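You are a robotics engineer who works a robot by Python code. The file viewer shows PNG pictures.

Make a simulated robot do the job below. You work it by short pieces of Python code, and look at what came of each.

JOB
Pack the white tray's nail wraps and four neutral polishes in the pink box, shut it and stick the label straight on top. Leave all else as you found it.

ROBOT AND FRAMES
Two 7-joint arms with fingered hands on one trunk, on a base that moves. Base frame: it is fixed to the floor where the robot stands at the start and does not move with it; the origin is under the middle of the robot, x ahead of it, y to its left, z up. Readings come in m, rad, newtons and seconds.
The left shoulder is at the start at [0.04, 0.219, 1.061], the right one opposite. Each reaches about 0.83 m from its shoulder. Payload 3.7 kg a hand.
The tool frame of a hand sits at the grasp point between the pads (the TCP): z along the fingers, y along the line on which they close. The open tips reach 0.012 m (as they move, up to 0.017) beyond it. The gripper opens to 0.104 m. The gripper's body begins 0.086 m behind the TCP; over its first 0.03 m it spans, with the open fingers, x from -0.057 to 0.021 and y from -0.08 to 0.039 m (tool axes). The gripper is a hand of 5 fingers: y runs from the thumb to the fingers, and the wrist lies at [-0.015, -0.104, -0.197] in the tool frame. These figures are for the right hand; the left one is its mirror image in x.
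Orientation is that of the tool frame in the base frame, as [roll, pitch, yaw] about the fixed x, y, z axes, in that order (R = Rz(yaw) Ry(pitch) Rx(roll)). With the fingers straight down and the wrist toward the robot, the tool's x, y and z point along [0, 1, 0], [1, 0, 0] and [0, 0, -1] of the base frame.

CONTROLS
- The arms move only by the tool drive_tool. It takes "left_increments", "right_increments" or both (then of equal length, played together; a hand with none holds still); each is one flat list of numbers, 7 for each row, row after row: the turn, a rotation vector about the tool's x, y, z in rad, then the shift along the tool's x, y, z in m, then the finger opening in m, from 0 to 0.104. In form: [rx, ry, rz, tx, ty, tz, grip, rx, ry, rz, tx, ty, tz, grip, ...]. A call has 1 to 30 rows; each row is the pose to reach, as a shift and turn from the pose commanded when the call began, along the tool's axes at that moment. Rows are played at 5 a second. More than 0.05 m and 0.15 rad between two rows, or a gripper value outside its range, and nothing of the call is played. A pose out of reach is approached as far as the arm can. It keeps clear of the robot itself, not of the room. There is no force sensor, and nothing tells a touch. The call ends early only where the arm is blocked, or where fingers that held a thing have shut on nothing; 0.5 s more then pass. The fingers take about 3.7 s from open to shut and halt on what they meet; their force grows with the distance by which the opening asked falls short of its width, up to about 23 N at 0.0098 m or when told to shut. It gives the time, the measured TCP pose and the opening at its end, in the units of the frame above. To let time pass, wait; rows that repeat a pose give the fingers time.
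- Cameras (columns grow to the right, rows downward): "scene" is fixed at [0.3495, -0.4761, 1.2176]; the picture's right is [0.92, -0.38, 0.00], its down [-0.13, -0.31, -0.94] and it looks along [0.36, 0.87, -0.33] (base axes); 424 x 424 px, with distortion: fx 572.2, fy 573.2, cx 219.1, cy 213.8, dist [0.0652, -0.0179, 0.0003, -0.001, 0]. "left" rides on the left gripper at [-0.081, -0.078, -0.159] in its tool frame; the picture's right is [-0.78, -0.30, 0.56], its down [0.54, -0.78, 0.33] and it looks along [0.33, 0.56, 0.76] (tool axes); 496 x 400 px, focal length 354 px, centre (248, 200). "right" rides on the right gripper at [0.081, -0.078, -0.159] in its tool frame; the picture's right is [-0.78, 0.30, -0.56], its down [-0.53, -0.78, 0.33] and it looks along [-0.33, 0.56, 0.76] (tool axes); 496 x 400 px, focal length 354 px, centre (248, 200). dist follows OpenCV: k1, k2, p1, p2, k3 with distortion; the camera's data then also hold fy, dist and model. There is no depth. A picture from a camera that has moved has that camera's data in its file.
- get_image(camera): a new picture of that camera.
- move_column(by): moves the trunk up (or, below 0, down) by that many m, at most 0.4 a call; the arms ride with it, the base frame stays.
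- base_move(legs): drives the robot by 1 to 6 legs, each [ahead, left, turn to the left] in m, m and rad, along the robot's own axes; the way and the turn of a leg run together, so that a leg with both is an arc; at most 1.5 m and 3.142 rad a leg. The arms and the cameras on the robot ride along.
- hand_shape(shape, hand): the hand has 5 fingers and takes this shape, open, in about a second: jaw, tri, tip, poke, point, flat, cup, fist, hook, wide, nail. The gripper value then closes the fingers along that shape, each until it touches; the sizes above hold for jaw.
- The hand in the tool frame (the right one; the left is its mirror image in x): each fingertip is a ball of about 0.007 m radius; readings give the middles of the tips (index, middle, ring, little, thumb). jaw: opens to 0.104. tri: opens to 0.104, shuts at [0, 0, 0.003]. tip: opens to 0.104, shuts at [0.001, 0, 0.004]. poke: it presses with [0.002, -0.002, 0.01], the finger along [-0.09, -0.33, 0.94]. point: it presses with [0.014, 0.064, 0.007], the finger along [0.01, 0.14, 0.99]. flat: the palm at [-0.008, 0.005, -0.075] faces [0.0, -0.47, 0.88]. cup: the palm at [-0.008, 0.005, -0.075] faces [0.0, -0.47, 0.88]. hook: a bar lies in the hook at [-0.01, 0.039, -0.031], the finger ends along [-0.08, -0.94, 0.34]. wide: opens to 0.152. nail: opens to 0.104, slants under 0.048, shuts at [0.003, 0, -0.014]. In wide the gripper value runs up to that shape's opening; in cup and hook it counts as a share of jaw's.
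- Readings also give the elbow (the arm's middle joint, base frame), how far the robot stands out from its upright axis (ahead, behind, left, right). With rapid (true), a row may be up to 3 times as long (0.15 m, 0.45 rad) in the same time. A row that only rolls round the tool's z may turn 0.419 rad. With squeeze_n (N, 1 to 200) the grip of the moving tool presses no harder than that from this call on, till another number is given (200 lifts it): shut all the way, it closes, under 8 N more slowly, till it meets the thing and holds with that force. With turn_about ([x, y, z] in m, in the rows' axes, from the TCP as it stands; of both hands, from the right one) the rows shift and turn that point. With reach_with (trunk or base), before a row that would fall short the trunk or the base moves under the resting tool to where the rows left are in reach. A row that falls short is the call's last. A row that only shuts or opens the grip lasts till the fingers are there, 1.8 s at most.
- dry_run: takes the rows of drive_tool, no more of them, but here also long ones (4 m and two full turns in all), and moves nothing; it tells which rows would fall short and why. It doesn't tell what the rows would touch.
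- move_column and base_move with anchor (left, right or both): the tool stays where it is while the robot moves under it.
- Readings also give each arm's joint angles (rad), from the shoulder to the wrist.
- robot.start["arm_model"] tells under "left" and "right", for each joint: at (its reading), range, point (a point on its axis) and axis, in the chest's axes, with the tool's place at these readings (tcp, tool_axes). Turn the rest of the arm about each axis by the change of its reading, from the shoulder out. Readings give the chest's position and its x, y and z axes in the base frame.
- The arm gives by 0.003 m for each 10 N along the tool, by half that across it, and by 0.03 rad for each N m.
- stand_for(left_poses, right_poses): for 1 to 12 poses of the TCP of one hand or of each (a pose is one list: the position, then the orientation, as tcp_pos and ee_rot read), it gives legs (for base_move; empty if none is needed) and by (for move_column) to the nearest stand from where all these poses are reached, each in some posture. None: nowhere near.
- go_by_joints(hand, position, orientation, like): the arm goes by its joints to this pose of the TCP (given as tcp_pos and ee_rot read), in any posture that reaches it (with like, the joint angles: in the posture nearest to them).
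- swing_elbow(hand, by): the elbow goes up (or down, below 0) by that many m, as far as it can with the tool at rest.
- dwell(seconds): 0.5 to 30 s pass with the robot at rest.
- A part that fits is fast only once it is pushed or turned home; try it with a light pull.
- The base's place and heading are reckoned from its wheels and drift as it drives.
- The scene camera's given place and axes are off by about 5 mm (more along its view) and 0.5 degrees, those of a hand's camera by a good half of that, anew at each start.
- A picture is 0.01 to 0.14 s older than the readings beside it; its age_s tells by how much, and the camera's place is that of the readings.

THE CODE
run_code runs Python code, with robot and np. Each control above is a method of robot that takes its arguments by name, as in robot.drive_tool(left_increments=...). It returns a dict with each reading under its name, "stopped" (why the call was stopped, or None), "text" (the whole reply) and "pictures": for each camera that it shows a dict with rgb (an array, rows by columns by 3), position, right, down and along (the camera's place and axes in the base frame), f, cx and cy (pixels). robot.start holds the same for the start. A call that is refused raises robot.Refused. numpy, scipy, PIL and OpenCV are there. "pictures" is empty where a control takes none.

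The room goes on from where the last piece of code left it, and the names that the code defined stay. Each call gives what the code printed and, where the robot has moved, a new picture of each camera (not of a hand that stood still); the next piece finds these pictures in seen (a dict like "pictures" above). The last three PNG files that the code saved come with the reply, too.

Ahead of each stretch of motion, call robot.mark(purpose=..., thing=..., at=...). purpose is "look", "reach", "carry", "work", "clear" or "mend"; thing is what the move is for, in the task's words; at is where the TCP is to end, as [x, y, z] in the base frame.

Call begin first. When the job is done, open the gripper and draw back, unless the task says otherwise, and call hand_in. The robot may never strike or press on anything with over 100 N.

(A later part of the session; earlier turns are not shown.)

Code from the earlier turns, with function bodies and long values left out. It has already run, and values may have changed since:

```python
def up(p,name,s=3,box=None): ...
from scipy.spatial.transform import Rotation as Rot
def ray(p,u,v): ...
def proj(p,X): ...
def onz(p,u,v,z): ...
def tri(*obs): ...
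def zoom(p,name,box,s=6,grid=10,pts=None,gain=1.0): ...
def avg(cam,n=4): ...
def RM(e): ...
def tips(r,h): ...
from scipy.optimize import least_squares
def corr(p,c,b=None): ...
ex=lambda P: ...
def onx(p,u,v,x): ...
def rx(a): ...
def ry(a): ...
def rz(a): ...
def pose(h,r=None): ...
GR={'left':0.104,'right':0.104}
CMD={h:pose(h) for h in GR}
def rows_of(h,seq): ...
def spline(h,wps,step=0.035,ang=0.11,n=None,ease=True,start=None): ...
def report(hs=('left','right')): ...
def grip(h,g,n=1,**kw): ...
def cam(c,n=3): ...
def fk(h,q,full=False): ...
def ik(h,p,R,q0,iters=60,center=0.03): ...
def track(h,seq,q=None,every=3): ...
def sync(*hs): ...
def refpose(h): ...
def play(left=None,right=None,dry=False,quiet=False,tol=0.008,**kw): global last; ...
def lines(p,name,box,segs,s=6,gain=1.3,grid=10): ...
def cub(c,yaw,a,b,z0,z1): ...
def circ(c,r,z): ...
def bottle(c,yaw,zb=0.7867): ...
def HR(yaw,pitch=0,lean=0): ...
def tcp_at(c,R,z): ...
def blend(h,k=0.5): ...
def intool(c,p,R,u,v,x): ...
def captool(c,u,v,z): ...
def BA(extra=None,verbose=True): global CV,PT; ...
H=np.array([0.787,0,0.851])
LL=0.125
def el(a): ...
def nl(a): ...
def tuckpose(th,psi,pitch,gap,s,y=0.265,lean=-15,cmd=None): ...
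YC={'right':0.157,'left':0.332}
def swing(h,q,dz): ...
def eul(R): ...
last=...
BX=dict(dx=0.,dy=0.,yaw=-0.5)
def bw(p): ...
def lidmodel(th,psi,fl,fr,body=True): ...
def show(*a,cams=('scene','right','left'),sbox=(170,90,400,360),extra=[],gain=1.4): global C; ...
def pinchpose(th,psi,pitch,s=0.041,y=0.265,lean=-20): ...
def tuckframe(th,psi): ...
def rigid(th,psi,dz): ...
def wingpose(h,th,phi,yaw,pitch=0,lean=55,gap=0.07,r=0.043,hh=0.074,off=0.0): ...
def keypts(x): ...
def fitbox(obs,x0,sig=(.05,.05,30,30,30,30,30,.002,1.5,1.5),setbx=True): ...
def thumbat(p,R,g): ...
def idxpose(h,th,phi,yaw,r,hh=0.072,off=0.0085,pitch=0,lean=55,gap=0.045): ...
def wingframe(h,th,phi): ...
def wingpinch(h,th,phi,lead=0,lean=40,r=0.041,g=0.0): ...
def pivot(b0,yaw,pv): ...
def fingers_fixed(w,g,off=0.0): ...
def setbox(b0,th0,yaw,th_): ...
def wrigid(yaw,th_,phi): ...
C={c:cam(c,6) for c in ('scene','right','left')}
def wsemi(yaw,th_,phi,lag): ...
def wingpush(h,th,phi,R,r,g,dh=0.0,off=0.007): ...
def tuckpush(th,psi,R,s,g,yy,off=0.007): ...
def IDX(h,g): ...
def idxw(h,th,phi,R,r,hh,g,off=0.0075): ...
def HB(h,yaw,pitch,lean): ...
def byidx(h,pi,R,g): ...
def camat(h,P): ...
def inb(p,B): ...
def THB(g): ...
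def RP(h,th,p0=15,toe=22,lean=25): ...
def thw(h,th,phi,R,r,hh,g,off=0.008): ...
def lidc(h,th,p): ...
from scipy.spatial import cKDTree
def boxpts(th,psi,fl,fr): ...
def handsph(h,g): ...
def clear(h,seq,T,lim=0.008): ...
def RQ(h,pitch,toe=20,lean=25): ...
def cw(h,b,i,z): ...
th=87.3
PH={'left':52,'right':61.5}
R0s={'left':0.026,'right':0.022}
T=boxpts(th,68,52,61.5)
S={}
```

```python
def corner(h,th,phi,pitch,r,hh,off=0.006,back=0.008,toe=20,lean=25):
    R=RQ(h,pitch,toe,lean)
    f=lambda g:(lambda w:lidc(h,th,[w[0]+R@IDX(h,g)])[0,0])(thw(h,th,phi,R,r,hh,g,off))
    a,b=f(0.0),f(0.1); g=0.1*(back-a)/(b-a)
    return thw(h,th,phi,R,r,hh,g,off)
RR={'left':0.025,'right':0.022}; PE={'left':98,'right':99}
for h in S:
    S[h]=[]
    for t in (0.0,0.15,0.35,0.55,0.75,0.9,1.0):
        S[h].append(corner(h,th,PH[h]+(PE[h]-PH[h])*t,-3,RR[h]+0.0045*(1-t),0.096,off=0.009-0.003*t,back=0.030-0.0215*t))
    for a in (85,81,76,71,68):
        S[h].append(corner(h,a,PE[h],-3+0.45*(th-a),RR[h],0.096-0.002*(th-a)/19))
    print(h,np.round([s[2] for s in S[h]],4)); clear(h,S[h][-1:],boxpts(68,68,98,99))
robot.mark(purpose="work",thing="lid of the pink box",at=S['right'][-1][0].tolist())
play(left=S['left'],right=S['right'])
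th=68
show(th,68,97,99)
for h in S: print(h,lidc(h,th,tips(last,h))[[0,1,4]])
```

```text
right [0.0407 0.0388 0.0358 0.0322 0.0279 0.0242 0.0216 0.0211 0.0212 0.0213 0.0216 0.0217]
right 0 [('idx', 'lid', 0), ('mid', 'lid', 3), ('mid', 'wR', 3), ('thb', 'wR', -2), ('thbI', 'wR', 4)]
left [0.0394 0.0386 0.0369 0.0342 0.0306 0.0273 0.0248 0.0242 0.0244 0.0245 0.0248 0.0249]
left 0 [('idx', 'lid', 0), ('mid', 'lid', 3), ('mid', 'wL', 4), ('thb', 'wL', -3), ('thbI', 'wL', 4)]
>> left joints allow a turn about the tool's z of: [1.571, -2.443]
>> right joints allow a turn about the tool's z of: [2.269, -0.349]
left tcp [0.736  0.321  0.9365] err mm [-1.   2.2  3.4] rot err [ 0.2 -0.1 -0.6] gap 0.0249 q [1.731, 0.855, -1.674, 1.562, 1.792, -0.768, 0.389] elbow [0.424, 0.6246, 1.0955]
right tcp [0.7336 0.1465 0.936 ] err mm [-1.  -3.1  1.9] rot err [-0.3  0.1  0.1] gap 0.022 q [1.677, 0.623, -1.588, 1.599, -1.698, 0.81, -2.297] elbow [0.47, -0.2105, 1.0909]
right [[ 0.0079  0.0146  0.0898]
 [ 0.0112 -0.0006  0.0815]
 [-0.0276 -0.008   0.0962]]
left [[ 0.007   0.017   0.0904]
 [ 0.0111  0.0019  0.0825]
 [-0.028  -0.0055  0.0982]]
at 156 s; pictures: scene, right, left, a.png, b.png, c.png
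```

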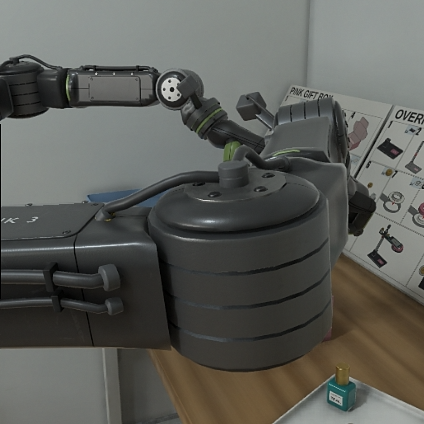

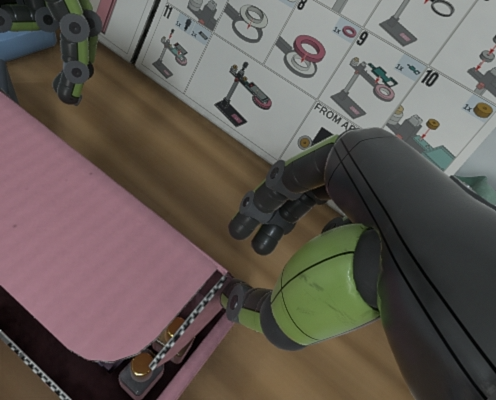

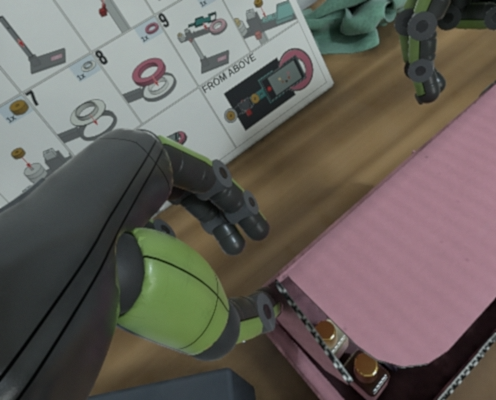

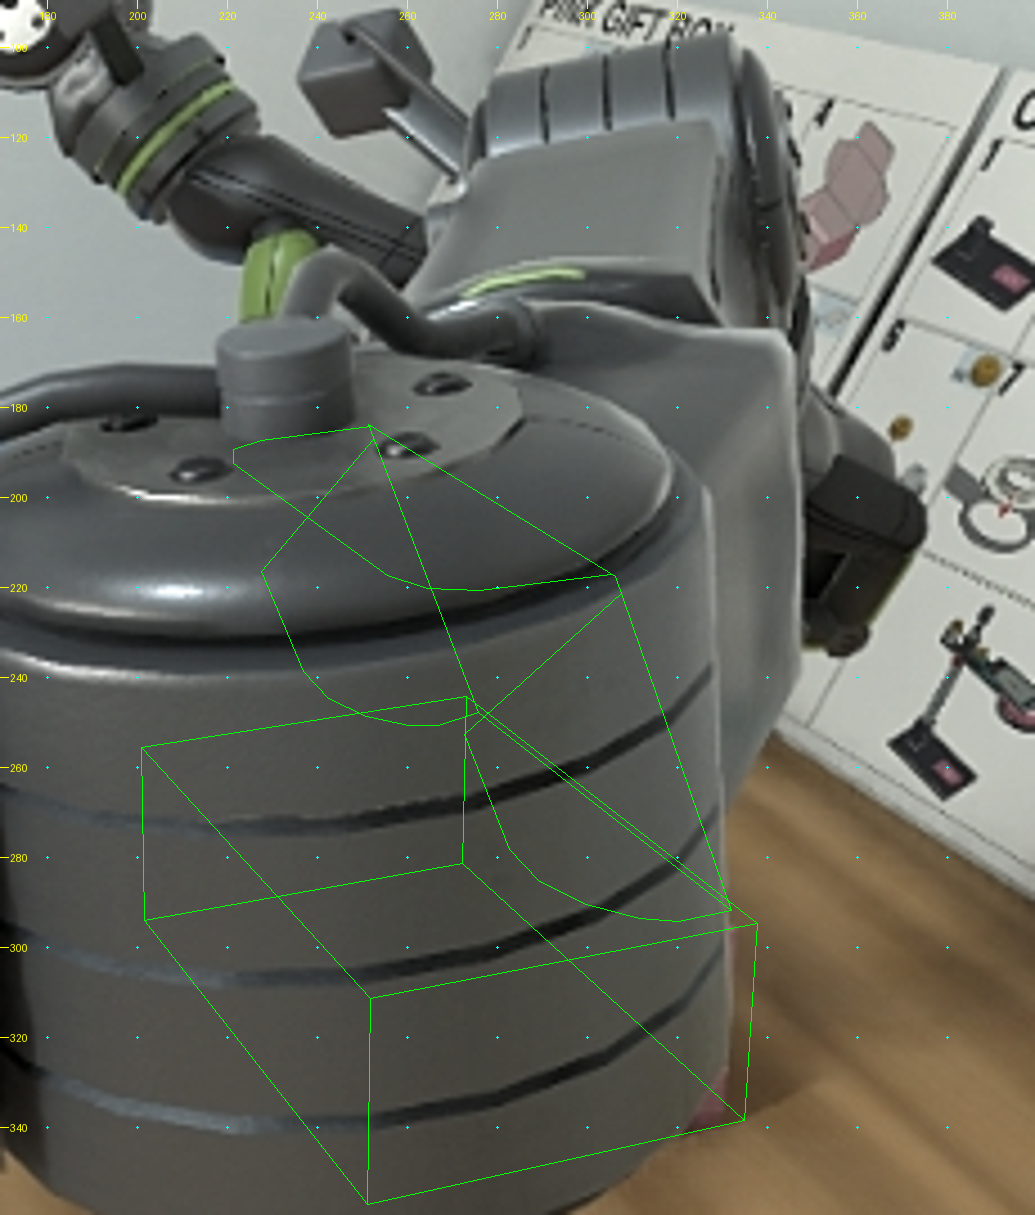

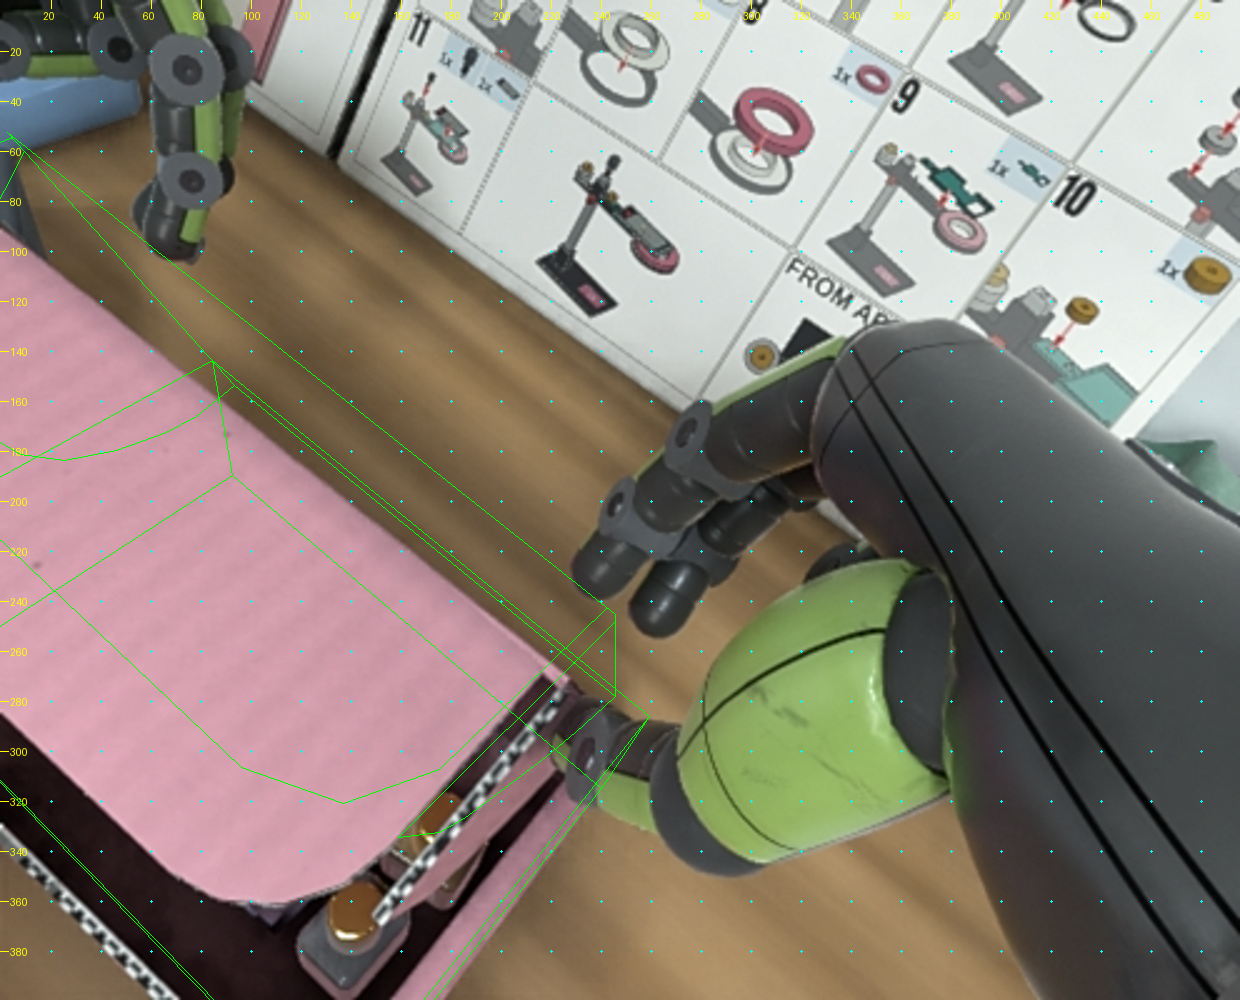

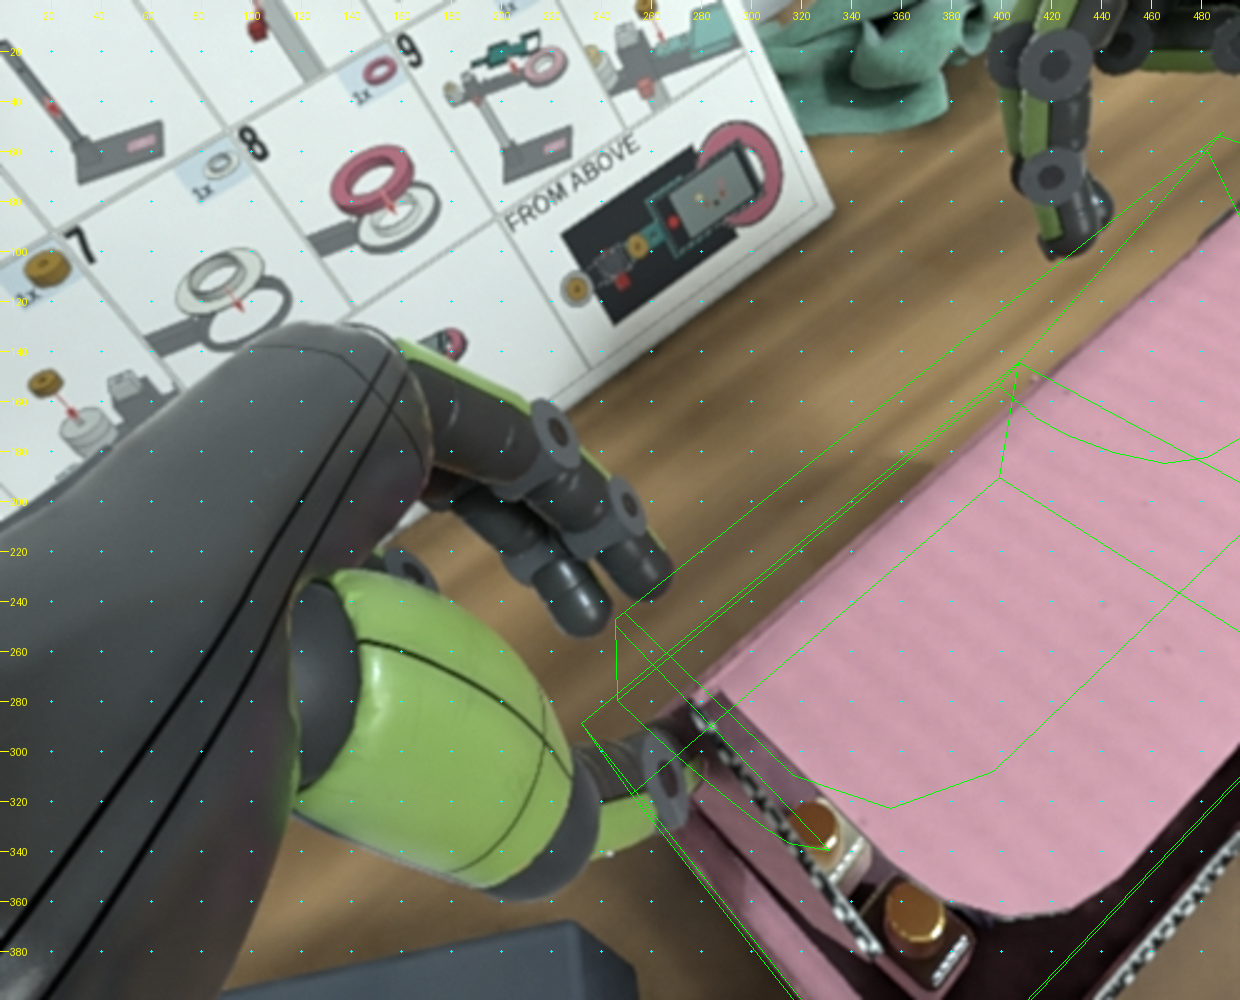

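```python
def fit2(obs,edges,x0,sig=(.05,.05,30,30,30,30,30,.001,.3,.3),setbx=True):
    x0=np.array(x0,float)
    def f(x):
        K=keypts(x); r=list(np.ravel([proj(C[c],K[n])[0]-uv for c,n,uv in obs]))
        for c,a,b,uv in edges:
            A,B=proj(C[c],np.array([K[a],K[b]])); d=(B-A)/np.linalg.norm(B-A); e=np.array(uv)-A; r.append(d[0]*e[1]-d[1]*e[0])
        return np.r_[r,(x-x0)/sig]
    s=least_squares(f,x0,x_scale=sig); print(dict(zip('dx dy yaw th psi fl fr dz ra rb'.split(),np.round(s.x,4).tolist())));print(np.round(s.fun[:-10],1))
    if setbx: BX.update(dx=s.x[0],dy=s.x[1],yaw=s.x[2])
    return s.x
obs=[('right','cR',(228,272)),('right','wR2',(151,367)),('left','cL',(276,280)),('left','wL2',(350,380))]
ed=[('right','cR','cL',(0,92)),('left','cR','cL',(495,85)),('right','FLt','FRt',(0,335)),('right','FLt','FRt',(64,399)),('left','FLt','FRt',(495,340)),('left','FLt','FRt',(441,399)),
    ('right','FRt','BRt',(178,399)),('right','FRt','BRt',(232,327)),('left','FLt','BLt',(270,340)),('left','FLt','BLt',(322,399)),('right','tL','tR',(0,286)),('right','tL','tR',(50,336)),('left','tL','tR',(495,298))]
x=fit2(obs,ed,[BX['dx']-.015,BX['dy'],BX['yaw'],68,68,88,88,0,0,0],sig=(.05,.05,30,30,3,30,30,.002,1,2))
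th=x[3]
for h in S: print(h,lidc(h,th,tips(last,h))[[0,1,4]])
lines(C['right'],'a.png',(110,240,290,400),lidmodel(th,68,x[5],x[6]),6,gain=1.6,grid=20)
lines(C['left'],'b.png',(220,240,400,400),lidmodel(th,68,x[5],x[6]),6,gain=1.6,grid=20)
```

```text
{'dx': -0.019, 'dy': -0.011, 'yaw': 0.4658, 'th': 64.8427, 'psi': 66.2849, 'fl': 89.0557, 'fr': 94.4309, 'dz': 0.0, 'ra': -0.0902, 'rb': -1.2911}
[-1.6 -0.4 -0.   0.   1.1 -1.5 -0.3 -0.3  2.7 -1.4 -2.1 -0.7  2.5 -0.1  2.9  3.3 -3.6 -2.1 -1.5  1.   1.4]
right [[ 0.0175  0.015   0.0871]
 [ 0.0199 -0.0004  0.0787]
 [-0.0182 -0.0066  0.0956]]
left [[ 0.0205  0.0167  0.0858]
 [ 0.0245  0.0017  0.0775]
 [-0.0134 -0.0069  0.0953]]
at 156 s; pictures: a.png, b.png
```

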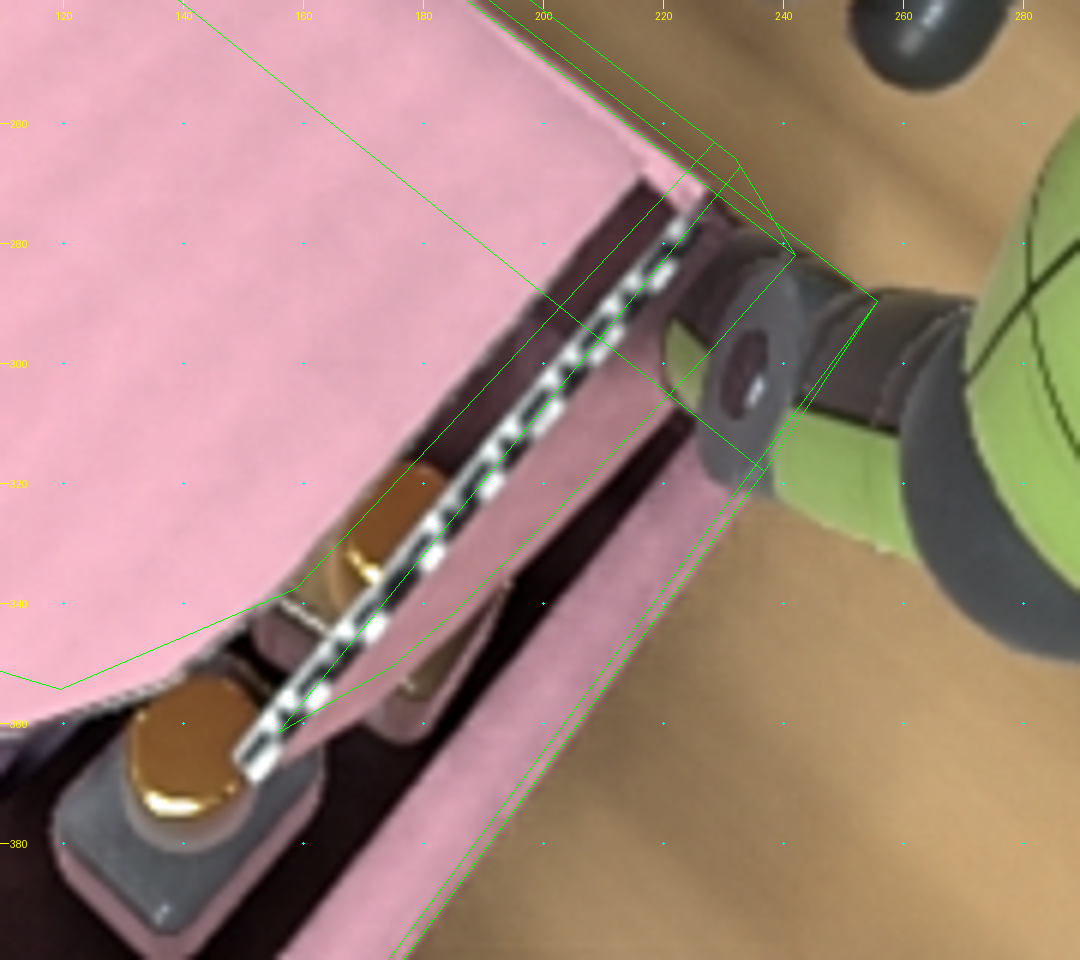

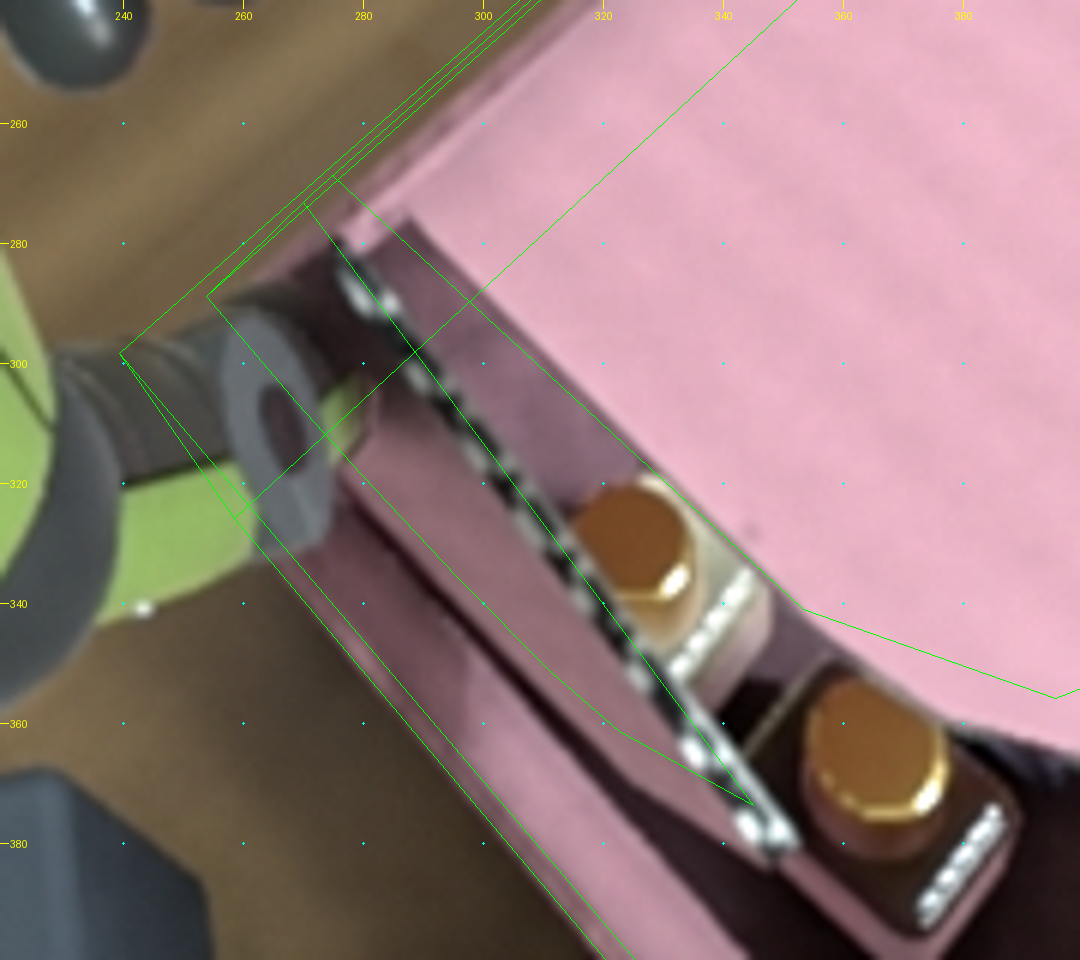

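```python
th=63.6
def lidw(h,th,v):
    c,F=wingframe(h,th,0); return c+F@[v[0],v[1]*(1 if h=='right' else -1),v[2]-0.074]
TC={h:lidc(h,th,[CMD[h][0]+CMD[h][1]@THB(GR[h])])[0] for h in S}; print(TC)
N=9
for h in S:
    S[h]=[]; g0=GR[h]; Rc=CMD[h][1]
    for i in range(1,N+1):
        t=i/N; t=t-0.6*np.sin(2*np.pi*t)/(2*np.pi)
        a=th+(33-th)*t; g=g0+(0.014-g0)*min(1,i/3); R=ry(-14*t)@Rc
        S[h].append((lidw(h,a,TC[h]+[0,0.0005,0])-R@THB(g),R,g))
    p,R,g=S[h][-1]; print(h,lidc(h,33,[p+R@IDX(h,g),p+R@(IDX(h,g)*[-1,1,1])])); clear(h,S[h][-1:],boxpts(33,68,90,94)); track(h,S[h],every=8)
robot.mark(purpose="work",thing="lid of the pink box",at=S['right'][-1][0].tolist())
play(left=S['left'],right=S['right'])
th=33
show(th,68,90,94,cams=('right','left'))
for h in S: print(h,lidc(h,th,tips(last,h))[[0,1,4]])
```

```text
{'right': array([-0.0112, -0.0012,  0.0934]), 'left': array([-0.0093, -0.0037,  0.0912])}
right [[0.0099 0.0164 0.0809]
 [0.0094 0.0009 0.0718]]
right 0 [('idx', 'lid', 2), ('mid', 'lid', 1), ('mid', 'wR', 1), ('thb', 'lid', 3), ('thb', 'wR', -6), ('thbI', 'lid', 0), ('thbI', 'wR', 0)]
0 [ 1.67  0.62 -1.6   1.62 -1.74  0.79 -2.26] 0.0 elbow [ 0.47 -0.21  1.09] wrist [0.64 0.02 1.1 ]
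8 [ 1.52  0.74 -1.58  1.93 -2.34  0.74 -1.9 ] 0.0 elbow [ 0.45 -0.24  1.05] wrist [0.57 0.02 1.04]
left [[0.0111 0.0153 0.0794]
 [0.0112 0.0002 0.0697]]
left 0 [('idx', 'lid', 3), ('mid', 'lid', 3), ('mid', 'wL', 3), ('thb', 'lid', 1), ('thb', 'wL', -5), ('thbI', 'lid', 2), ('thbI', 'wL', 2)]
0 [ 1.7   0.87 -1.65  1.59  1.75 -0.75  0.42] 0.0 elbow [0.42 0.63 1.09] wrist [0.65 0.45 1.1 ]
8 [ 1.51  1.04 -1.56  1.91  1.22 -0.56  0.71] 0.0 elbow [0.38 0.66 1.05] wrist [0.58 0.45 1.04]
>> left joints allow a turn about the tool's z of: [0.0, -2.618]
>> right joints allow a turn about the tool's z of: [5.585, -0.349]
left tcp [0.7001 0.3209 0.9024] err mm [2.2 1.  2.3] rot err [-0.1 -0.2 -0.1] gap 0.0136 q [1.688, 1.035, -1.773, 1.915, 1.232, -0.475, 0.77] elbow [0.3802, 0.6618, 1.0787]
right tcp [0.697  0.1454 0.9006] err mm [ 0.3 -3.2  0.8] rot err [-0.   0.1 -0.1] gap 0.0135 q [1.567, 0.749, -1.63, 1.939, -2.335, 0.717, -1.871] elbow [0.4462, -0.2428, 1.0578]
right [[ 0.0105  0.0128  0.0807]
 [ 0.0102 -0.0007  0.0723]
 [-0.0127 -0.0056  0.0938]]
left [[ 0.0141  0.0129  0.0787]
 [ 0.014  -0.0007  0.0691]
 [-0.0078 -0.0073  0.0896]]
at 159 s; pictures: scene, right, left, a.png, b.png
```

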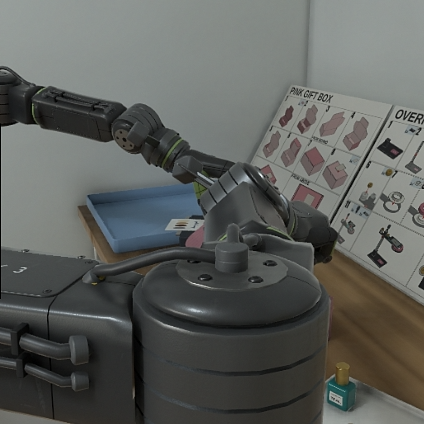

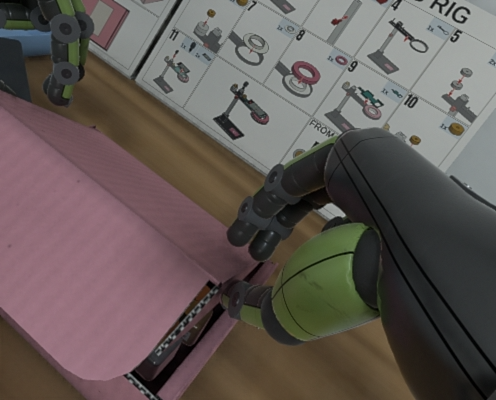

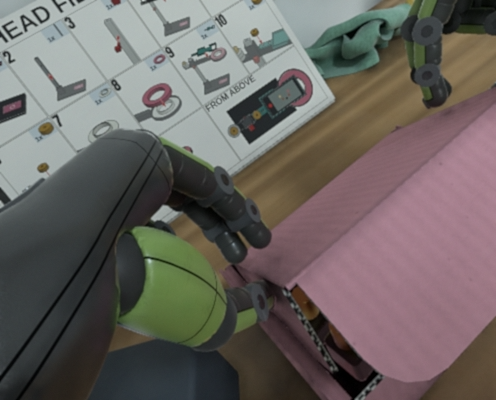

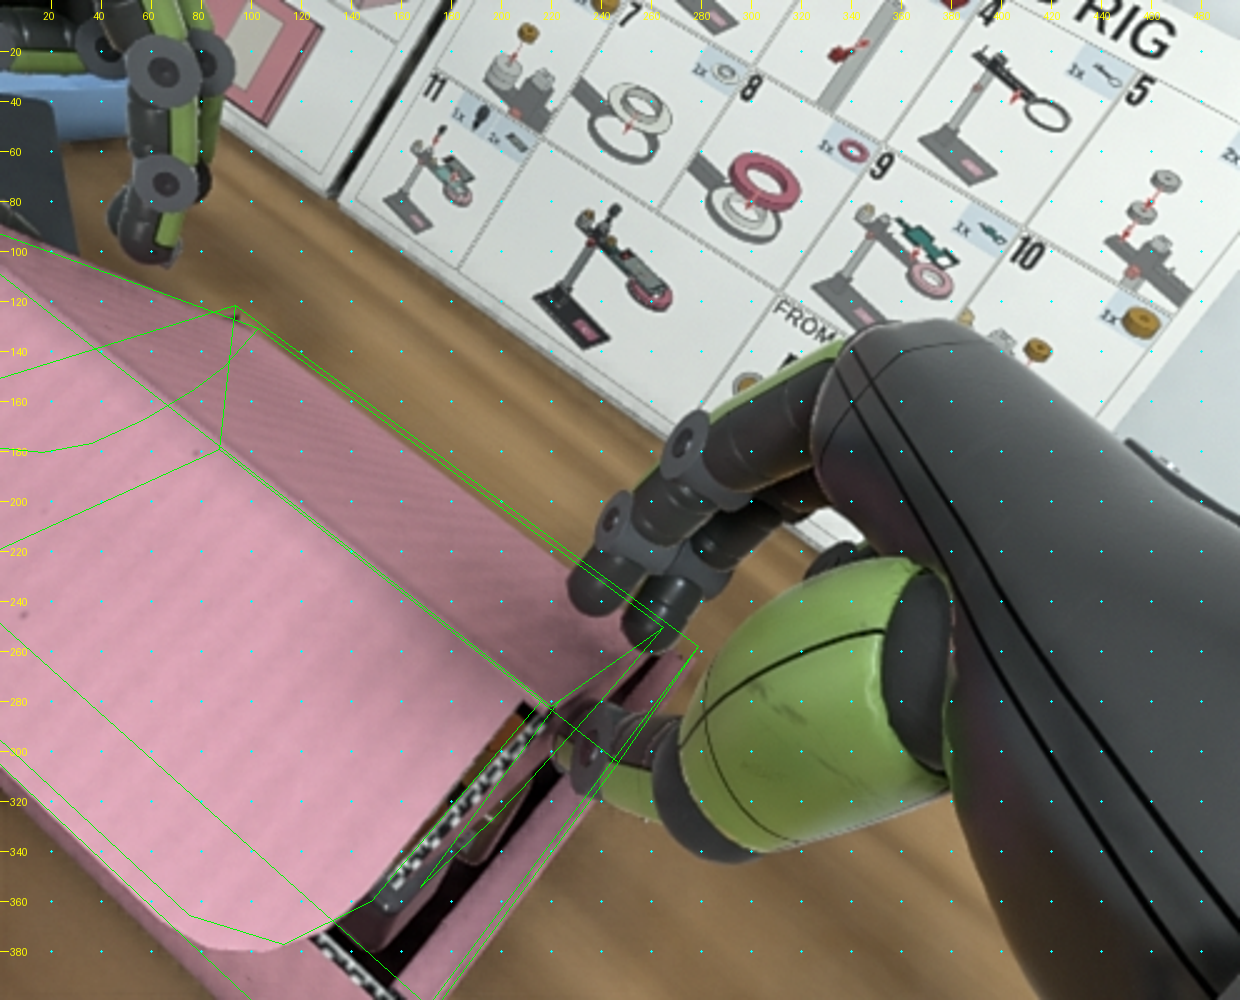

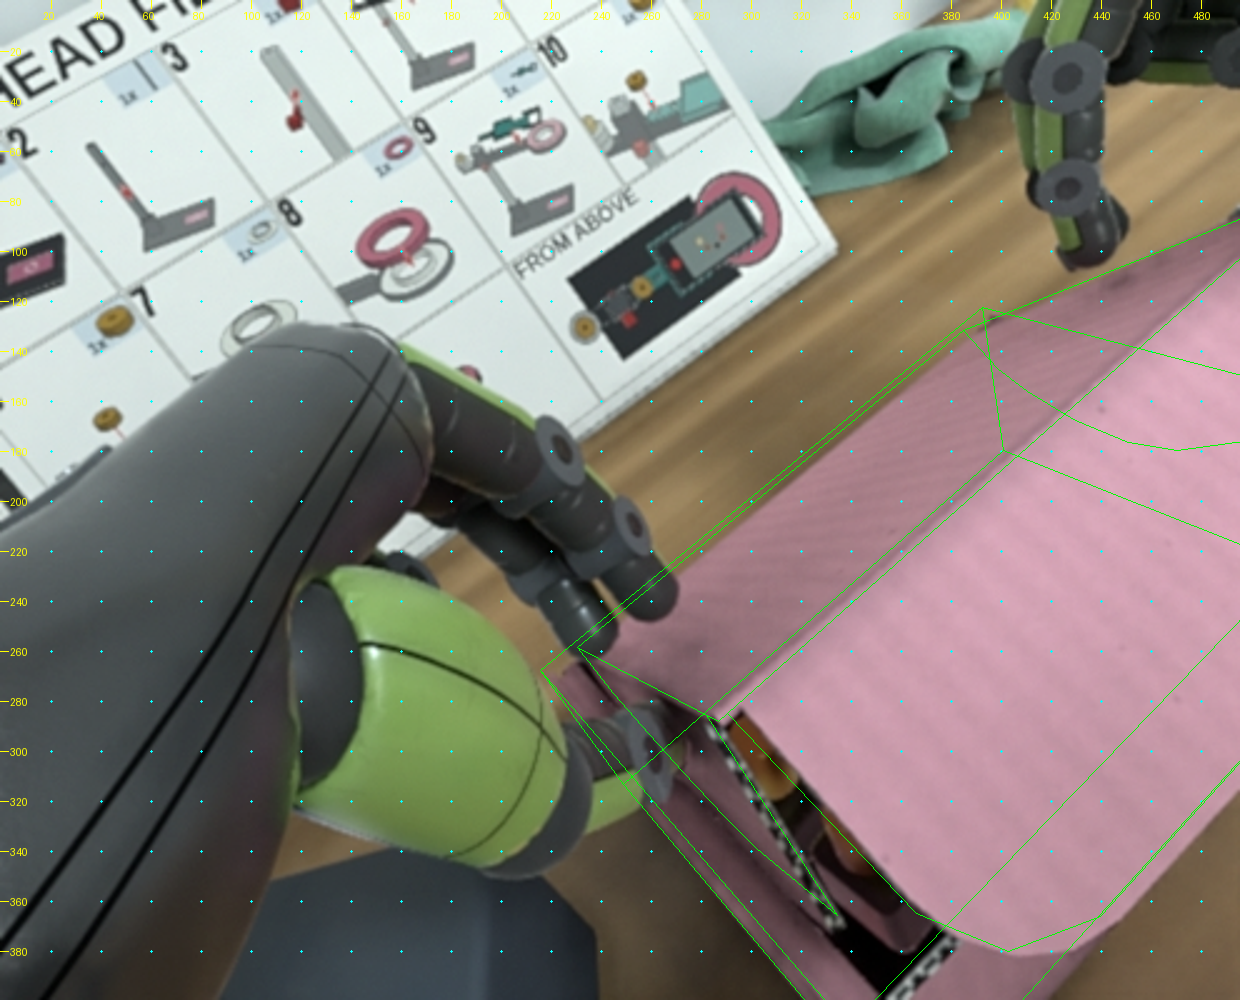

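```python
obs=[('right','cR',(219,284)),('right','wR2',(157,353)),('left','cL',(285,290)),('left','wL2',(335,370)),('right','BRt',(277,265)),('right','BLt',(93,125)),('left','BLt',(220,271))]
ed=[('right','cR','cL',(0,103)),('left','cR','cL',(495,101)),('right','FLt','FRt',(126,376)),('right','FLt','FRt',(152,399)),('left','FLt','FRt',(381,378)),('left','FLt','FRt',(361,399)),
    ('right','FRt','BRt',(174,399)),('left','FLt','BLt',(326,399))]
x=fit2(obs,ed,[BX['dx'],BX['dy'],BX['yaw'],33,67,90,94,0,0,0],sig=(.05,.05,30,30,3,30,30,.001,.3,.5))
th=x[3]
for h in S: print(h,lidc(h,th,tips(last,h))[[0,1,4]], eul(CMD[h][1]))
def RB(yaw,pitch,lean): return rz(BX['yaw'])@ry(-pitch)@HR(yaw,0,lean)
def onlid(h,th,inw,hh,R,g,back=0.0083): return (lidw(h,th,[back,inw,hh])-R@IDX(h,g),R,g)
T=boxpts(th,66,87,87)
W=[onlid('right',th,.016,.081,RB(20,19,25),0.022),onlid('right',th,.016,.081,RB(17,8,22),0.06,.011),onlid('right',th,.022,.081,RB(10,-6,17),0.085,.012),onlid('right',th,.065,.081,RB(3,-8,13),0.085,.012),onlid('right',th,.0965,.081,RB(0,-6,12),0.08,.0085)]
sr=spline('right',W,step=0.025); print(len(sr)); clear('right',sr,T,0.005); track('right',sr,every=6)
W=[onlid('left',th,.014,.079,RB(-20,19,-25),0.024,.009),onlid('left',th,.014,.079,RB(-22,18,-25),0.032,.009)]
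sl=spline('left',W,n=4); clear('left',sl,T,0.005)
```

```text
{'dx': -0.0231, 'dy': -0.0117, 'yaw': -0.1889, 'th': 34.8511, 'psi': 67.0, 'fl': 88.6071, 'fr': 98.0689, 'dz': -0.0018, 'ra': -0.201, 'rb': 0.3879}
[-0.3 -2.5  0.3 -0.3  0.2 -3.4 -0.2 -0.2 -0.6 -1.3 -0.8  0.5 -0.3 -0.5  3.8  2.  -0.1 -0.8  0.3  0.6  1.4 -1.5]
right [[ 0.0107  0.0134  0.0769]
 [ 0.0108  0.0001  0.0684]
 [-0.0127 -0.0052  0.0891]] [2.8016701950338416, -0.30256951415855515, 2.0220624433507157]
left [[ 0.0134  0.0122  0.0765]
 [ 0.0135 -0.0015  0.067 ]
 [-0.009  -0.0078  0.0868]] [2.806634681446235, 0.2932611299032375, 1.0790778698326378]
15
right 0 [('idx', 'lid', 1), ('mid', 'lid', 1), ('mid', 'wR', 1), ('thb', 'wR', -7), ('thbI', 'lid', 3), ('thbI', 'wR', 1)]
right 1 [('idx', 'lid', 0), ('mid', 'lid', 0), ('mid', 'wR', 0), ('thb', 'wR', -5), ('thbI', 'wR', 2)]
right 2 [('idx', 'lid', 0), ('mid', 'lid', 0), ('mid', 'wR', 0), ('thb', 'wR', -3), ('thbI', 'wR', 4)]
right 3 [('idx', 'lid', 0), ('mid', 'lid', 0), ('mid', 'wR', 0), ('thb', 'wR', -2)]
right 4 [('idx', 'lid', 1), ('mid', 'lid', 0), ('mid', 'wR', 0), ('thb', 'wR', 1)]
right 5 [('idx', 'lid', 2), ('mid', 'lid', 1), ('mid', 'wR', 1)]
right 6 [('idx', 'lid', 3), ('mid', 'lid', 1), ('mid', 'wR', 1)]
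right 7 [('idx', 'lid', 3), ('mid', 'lid', 1), ('mid', 'wR', 1)]
right 8 [('idx', 'lid', 3), ('mid', 'lid', 1), ('mid', 'wR', 1)]
right 9 [('idx', 'lid', 4), ('mid', 'lid', 1), ('mid', 'wR', 2)]
right 10 [('idx', 'lid', 4), ('mid', 'lid', 1)]
right 11 [('idx', 'lid', 4), ('mid', 'lid', 1)]
right 12 [('idx', 'lid', 3), ('mid', 'lid', 0)]
right 13 [('idx', 'lid', 2), ('mid', 'lid', -1), ('ring', 'lid', 4), ('ring', 'tuck', 4)]
right 14 [('idx', 'lid', 0), ('mid', 'lid', -3), ('ring', 'lid', 2), ('ring', 'tuck', 2)]
0 [ 1.55  0.75 -1.62  1.95 -2.33  0.72 -1.88] 0.0 elbow [ 0.45 -0.24  1.06] wrist [0.57 0.02 1.04]
6 [ 1.6   0.74 -1.59  1.95 -2.09  0.87 -1.93] 0.0 elbow [ 0.45 -0.24  1.07] wrist [0.57 0.03 1.07]
12 [ 1.76  0.36 -1.63  1.74 -1.88  1.26 -1.63] 0.0 elbow [ 0.5  -0.13  1.12] wrist [0.58 0.15 1.12]
14 [ 1.78  0.27 -1.66  1.7  -1.91  1.28 -1.55] 0.0 elbow [ 0.51 -0.11  1.12] wrist [0.57 0.18 1.11]
left 0 [('idx', 'lid', 1), ('mid', 'lid', 2), ('mid', 'wL', 2), ('thb', 'wL', -4), ('thbI', 'wL', 3)]
left 1 [('idx', 'lid', 1), ('mid', 'lid', 1), ('mid', 'wL', 1), ('thb', 'wL', -3)]
left 2 [('idx', 'lid', 1), ('mid', 'lid', 1), ('mid', 'wL', 1), ('thb', 'wL', 0)]
left 3 [('idx', 'lid', 1), ('mid', 'lid', 1), ('mid', 'wL', 1), ('thb', 'wL', 2)]
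at 159 s; pictures: none, as the robot has not moved
```

```python
th=34.3
W=[onlid('right',th,.015,.0775,RB(20,19,25),0.026,.010),onlid('right',th,.014,.079,RB(18,13,23),0.05,.016),onlid('right',th,.035,.088,RB(10,2,15),0.08,.030),onlid('right',th,.0935,.088,RB(0,-3,7),0.10,.036)]
sr=spline('right',W,step=0.028); print(len(sr)); clear('right',sr[4:],T,0.005)
W=[onlid('left',th,.0145,.078,RB(-20,19,-25),0.024,.010),onlid('left',th,.0145,.078,RB(-23,18,-25),0.034,.009)]
sl=spline('left',W,n=4)
robot.mark(purpose="reach",thing="front flap of the pink box's lid",at=sr[-1][0].tolist())
play(left=sl,right=sr,quiet=True)
last=robot.hand_shape(shape='jaw',hand='right'); GR['right']=0.104
report(); print(last['right_fingertips'])
show(th,67,87,87,cams=('right','left'))
```

```text
13
right 0 [('mid', 'lid', 4), ('mid', 'wR', 4), ('thb', 'wR', 3)]
right 3 [('thb', 'tuck', 2)]
>> left joints allow a turn about the tool's z of: [0.0, -3.142]
>> right joints allow a turn about the tool's z of: [1.745, -1.047]
left tcp [0.6864 0.3261 0.8967] err mm [-1.1  1.8  0.1] rot err [-0.  -0.3 -0.4] gap 0.0335 q [1.733, 1.049, -1.827, 1.923, 1.353, -0.469, 0.66] elbow [0.372, 0.6605, 1.0837]
right tcp [0.6556 0.2295 0.9362] err mm [ 0.9 -0.1  0. ] rot err [0.1 0.  0.2] gap 0.0986 q [1.833, 0.243, -1.632, 1.698, -1.906, 1.379, -1.585] elbow [0.5021, -0.0993, 1.1381]
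[[0.0057, 0.0581, 0.0031], [-0.011, 0.0594, 0.0041], [-0.0296, 0.0511, 0.0028], [-0.044, 0.0463, -0.0133], [0.0, -0.0589, 0.0015]]
at 164 s; pictures: scene, right, left, a.png, b.png
```

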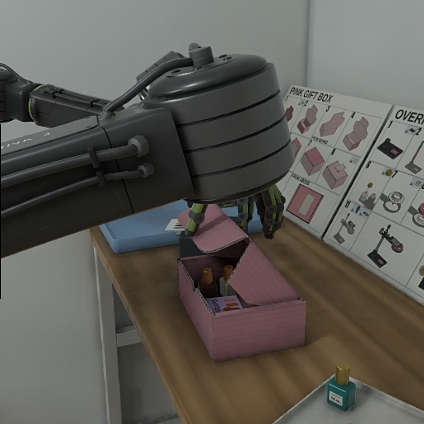

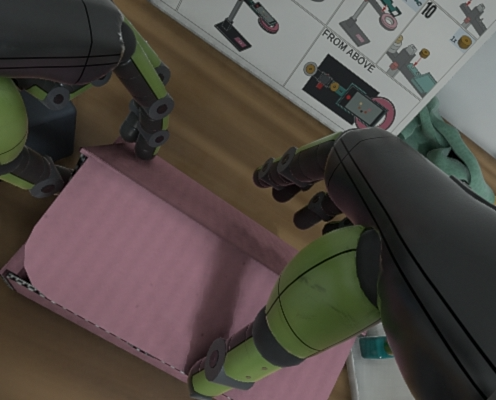

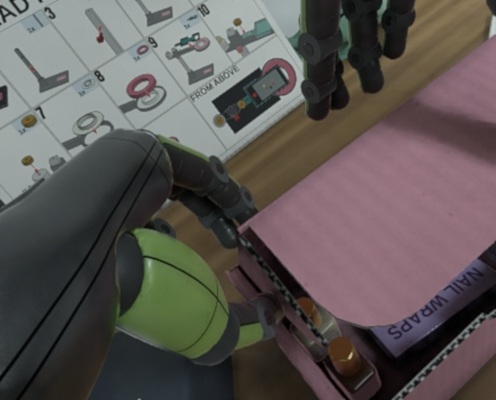

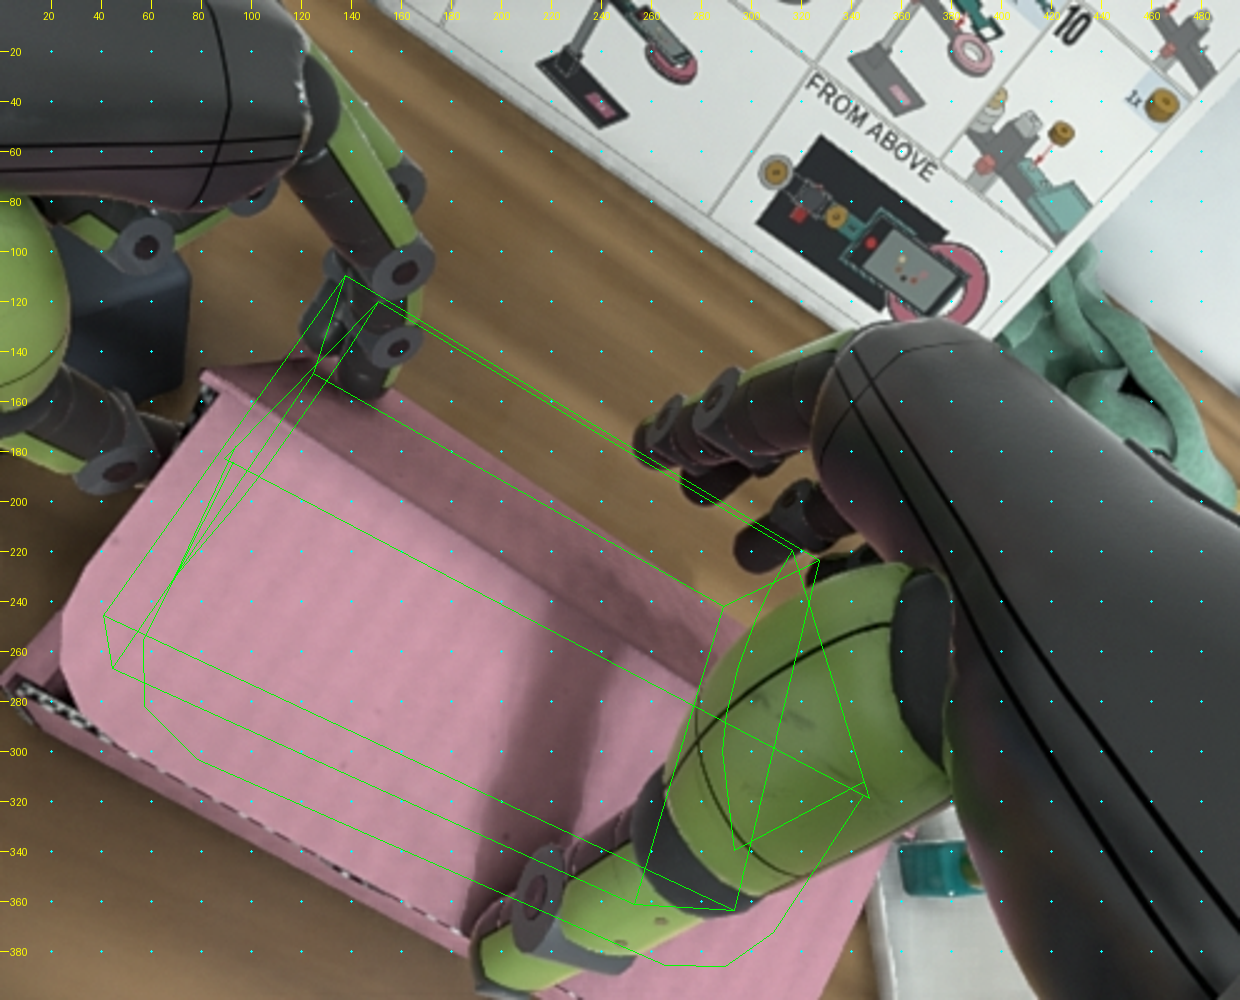

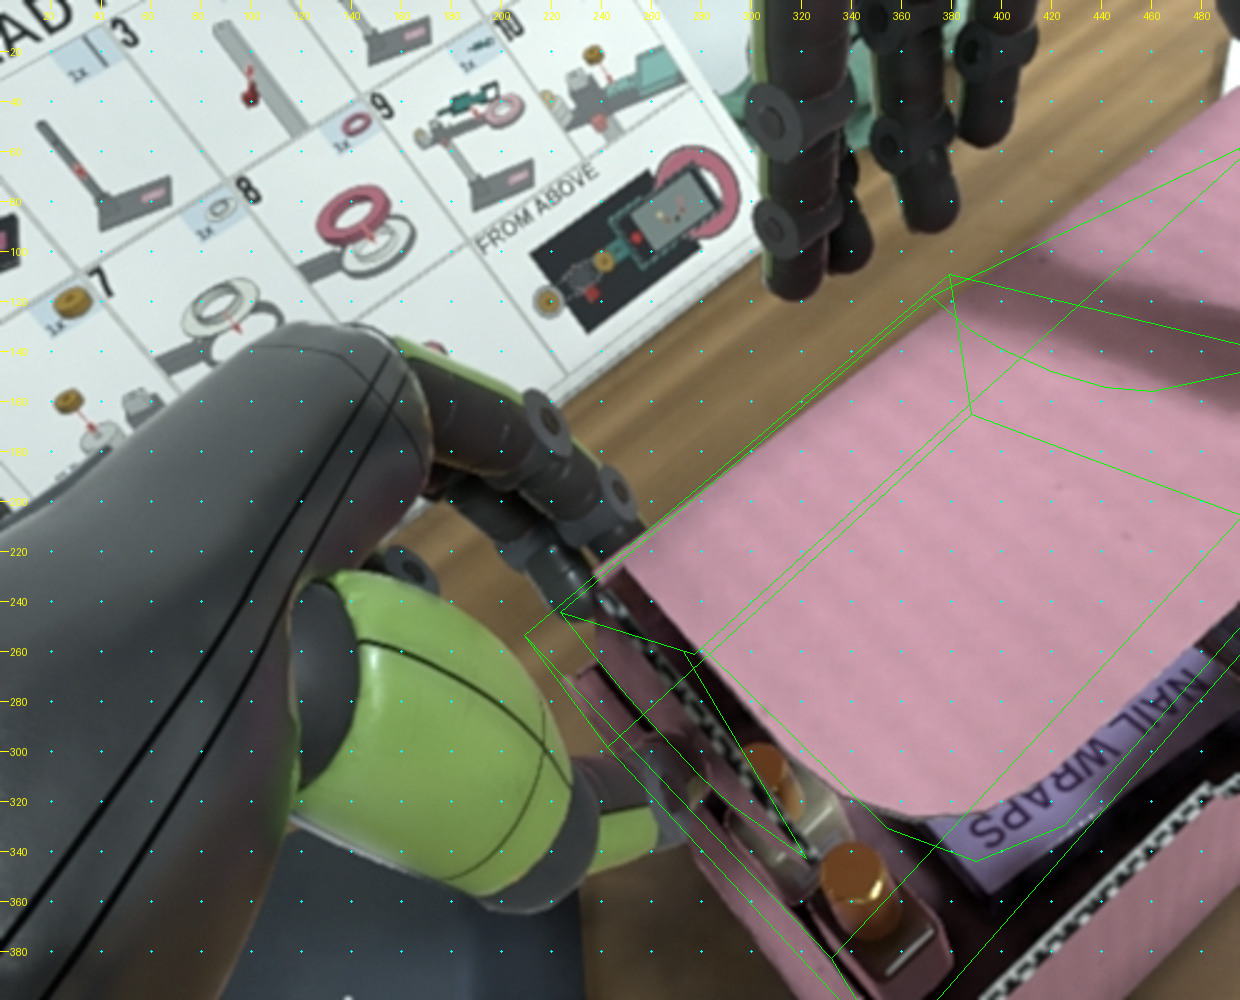

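```python
C['scene']=cam('scene')
obs=[('right','cL',(80,149)),('left','cL',(238,228)),('left','BLt',(225,272)),('right','FLt',(0,271)),('scene','FRt',(213,315)),('scene','FRb',(213.5,362)),('scene','BRt',(306,301)),('scene','BRb',(304,346)),('scene','cR',(250,239)),('scene','FLt',(178,258))]
ed=[('right','cR','cL',(278,274)),('left','cR','cL',(495,35)),('right','FLt','FRt',(180,370)),('left','FLt','FRt',(495,312)),('left','FLt','FRt',(395,399)),('left','FLt','BLt',(322,399))]
x=fit2(obs,ed,[BX['dx']-.03,BX['dy'],-5,50,67,87,87,0,0,0],sig=(.05,.05,30,30,3,30,30,.001,.3,.5))
th=x[3]
for h in S: print(h,lidc(h,th,tips(last,h)))
T=boxpts(th,67,87,87)
for h in S: clear(h,[(*pose(h),GR[h])],T)
show(th,67,87,87,sbox=(160,170,330,370))
```

```text
{'dx': -0.0555, 'dy': -0.0058, 'yaw': -5.1575, 'th': 52.3694, 'psi': 67.0, 'fl': 87.0, 'fr': 87.0, 'dz': -0.0002, 'ra': -0.1207, 'rb': -0.0156}
[ 1.9 -1.5  0.7  1.1  0.5 -1.5 -1.6  0.3  0.6  0.7  0.5  0.2 -0.3  0.4 -0.2  0.1 -0.7 -2.2 -0.2 -0.5  0.5  0.7 -0.4  3.3 -2.5  0.4]
right [[ 0.0345  0.0885  0.0741]
 [ 0.0347  0.0722  0.07  ]
 [ 0.0291  0.0529  0.0736]
 [ 0.0359  0.0363  0.0866]
 [-0.0528  0.0722  0.1504]]
left [[ 0.0039  0.015   0.0617]
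 [ 0.0067 -0.0001  0.0536]
 [ 0.0065 -0.0461  0.1034]
 [ 0.0096 -0.0581  0.104 ]
 [-0.0374 -0.0092  0.0737]]
right 0 [('thb', 'tuck', -7), ('thbI', 'tuck', 7), ('ring', 'lid', 3), ('ring', 'tuck', 3)]
left 0 [('idx', 'lid', -4), ('mid', 'lid', -1), ('mid', 'wL', -1), ('thb', 'wL', -2), ('thbI', 'wL', 4)]
at 164 s; pictures: a.png, b.png, c.png
```

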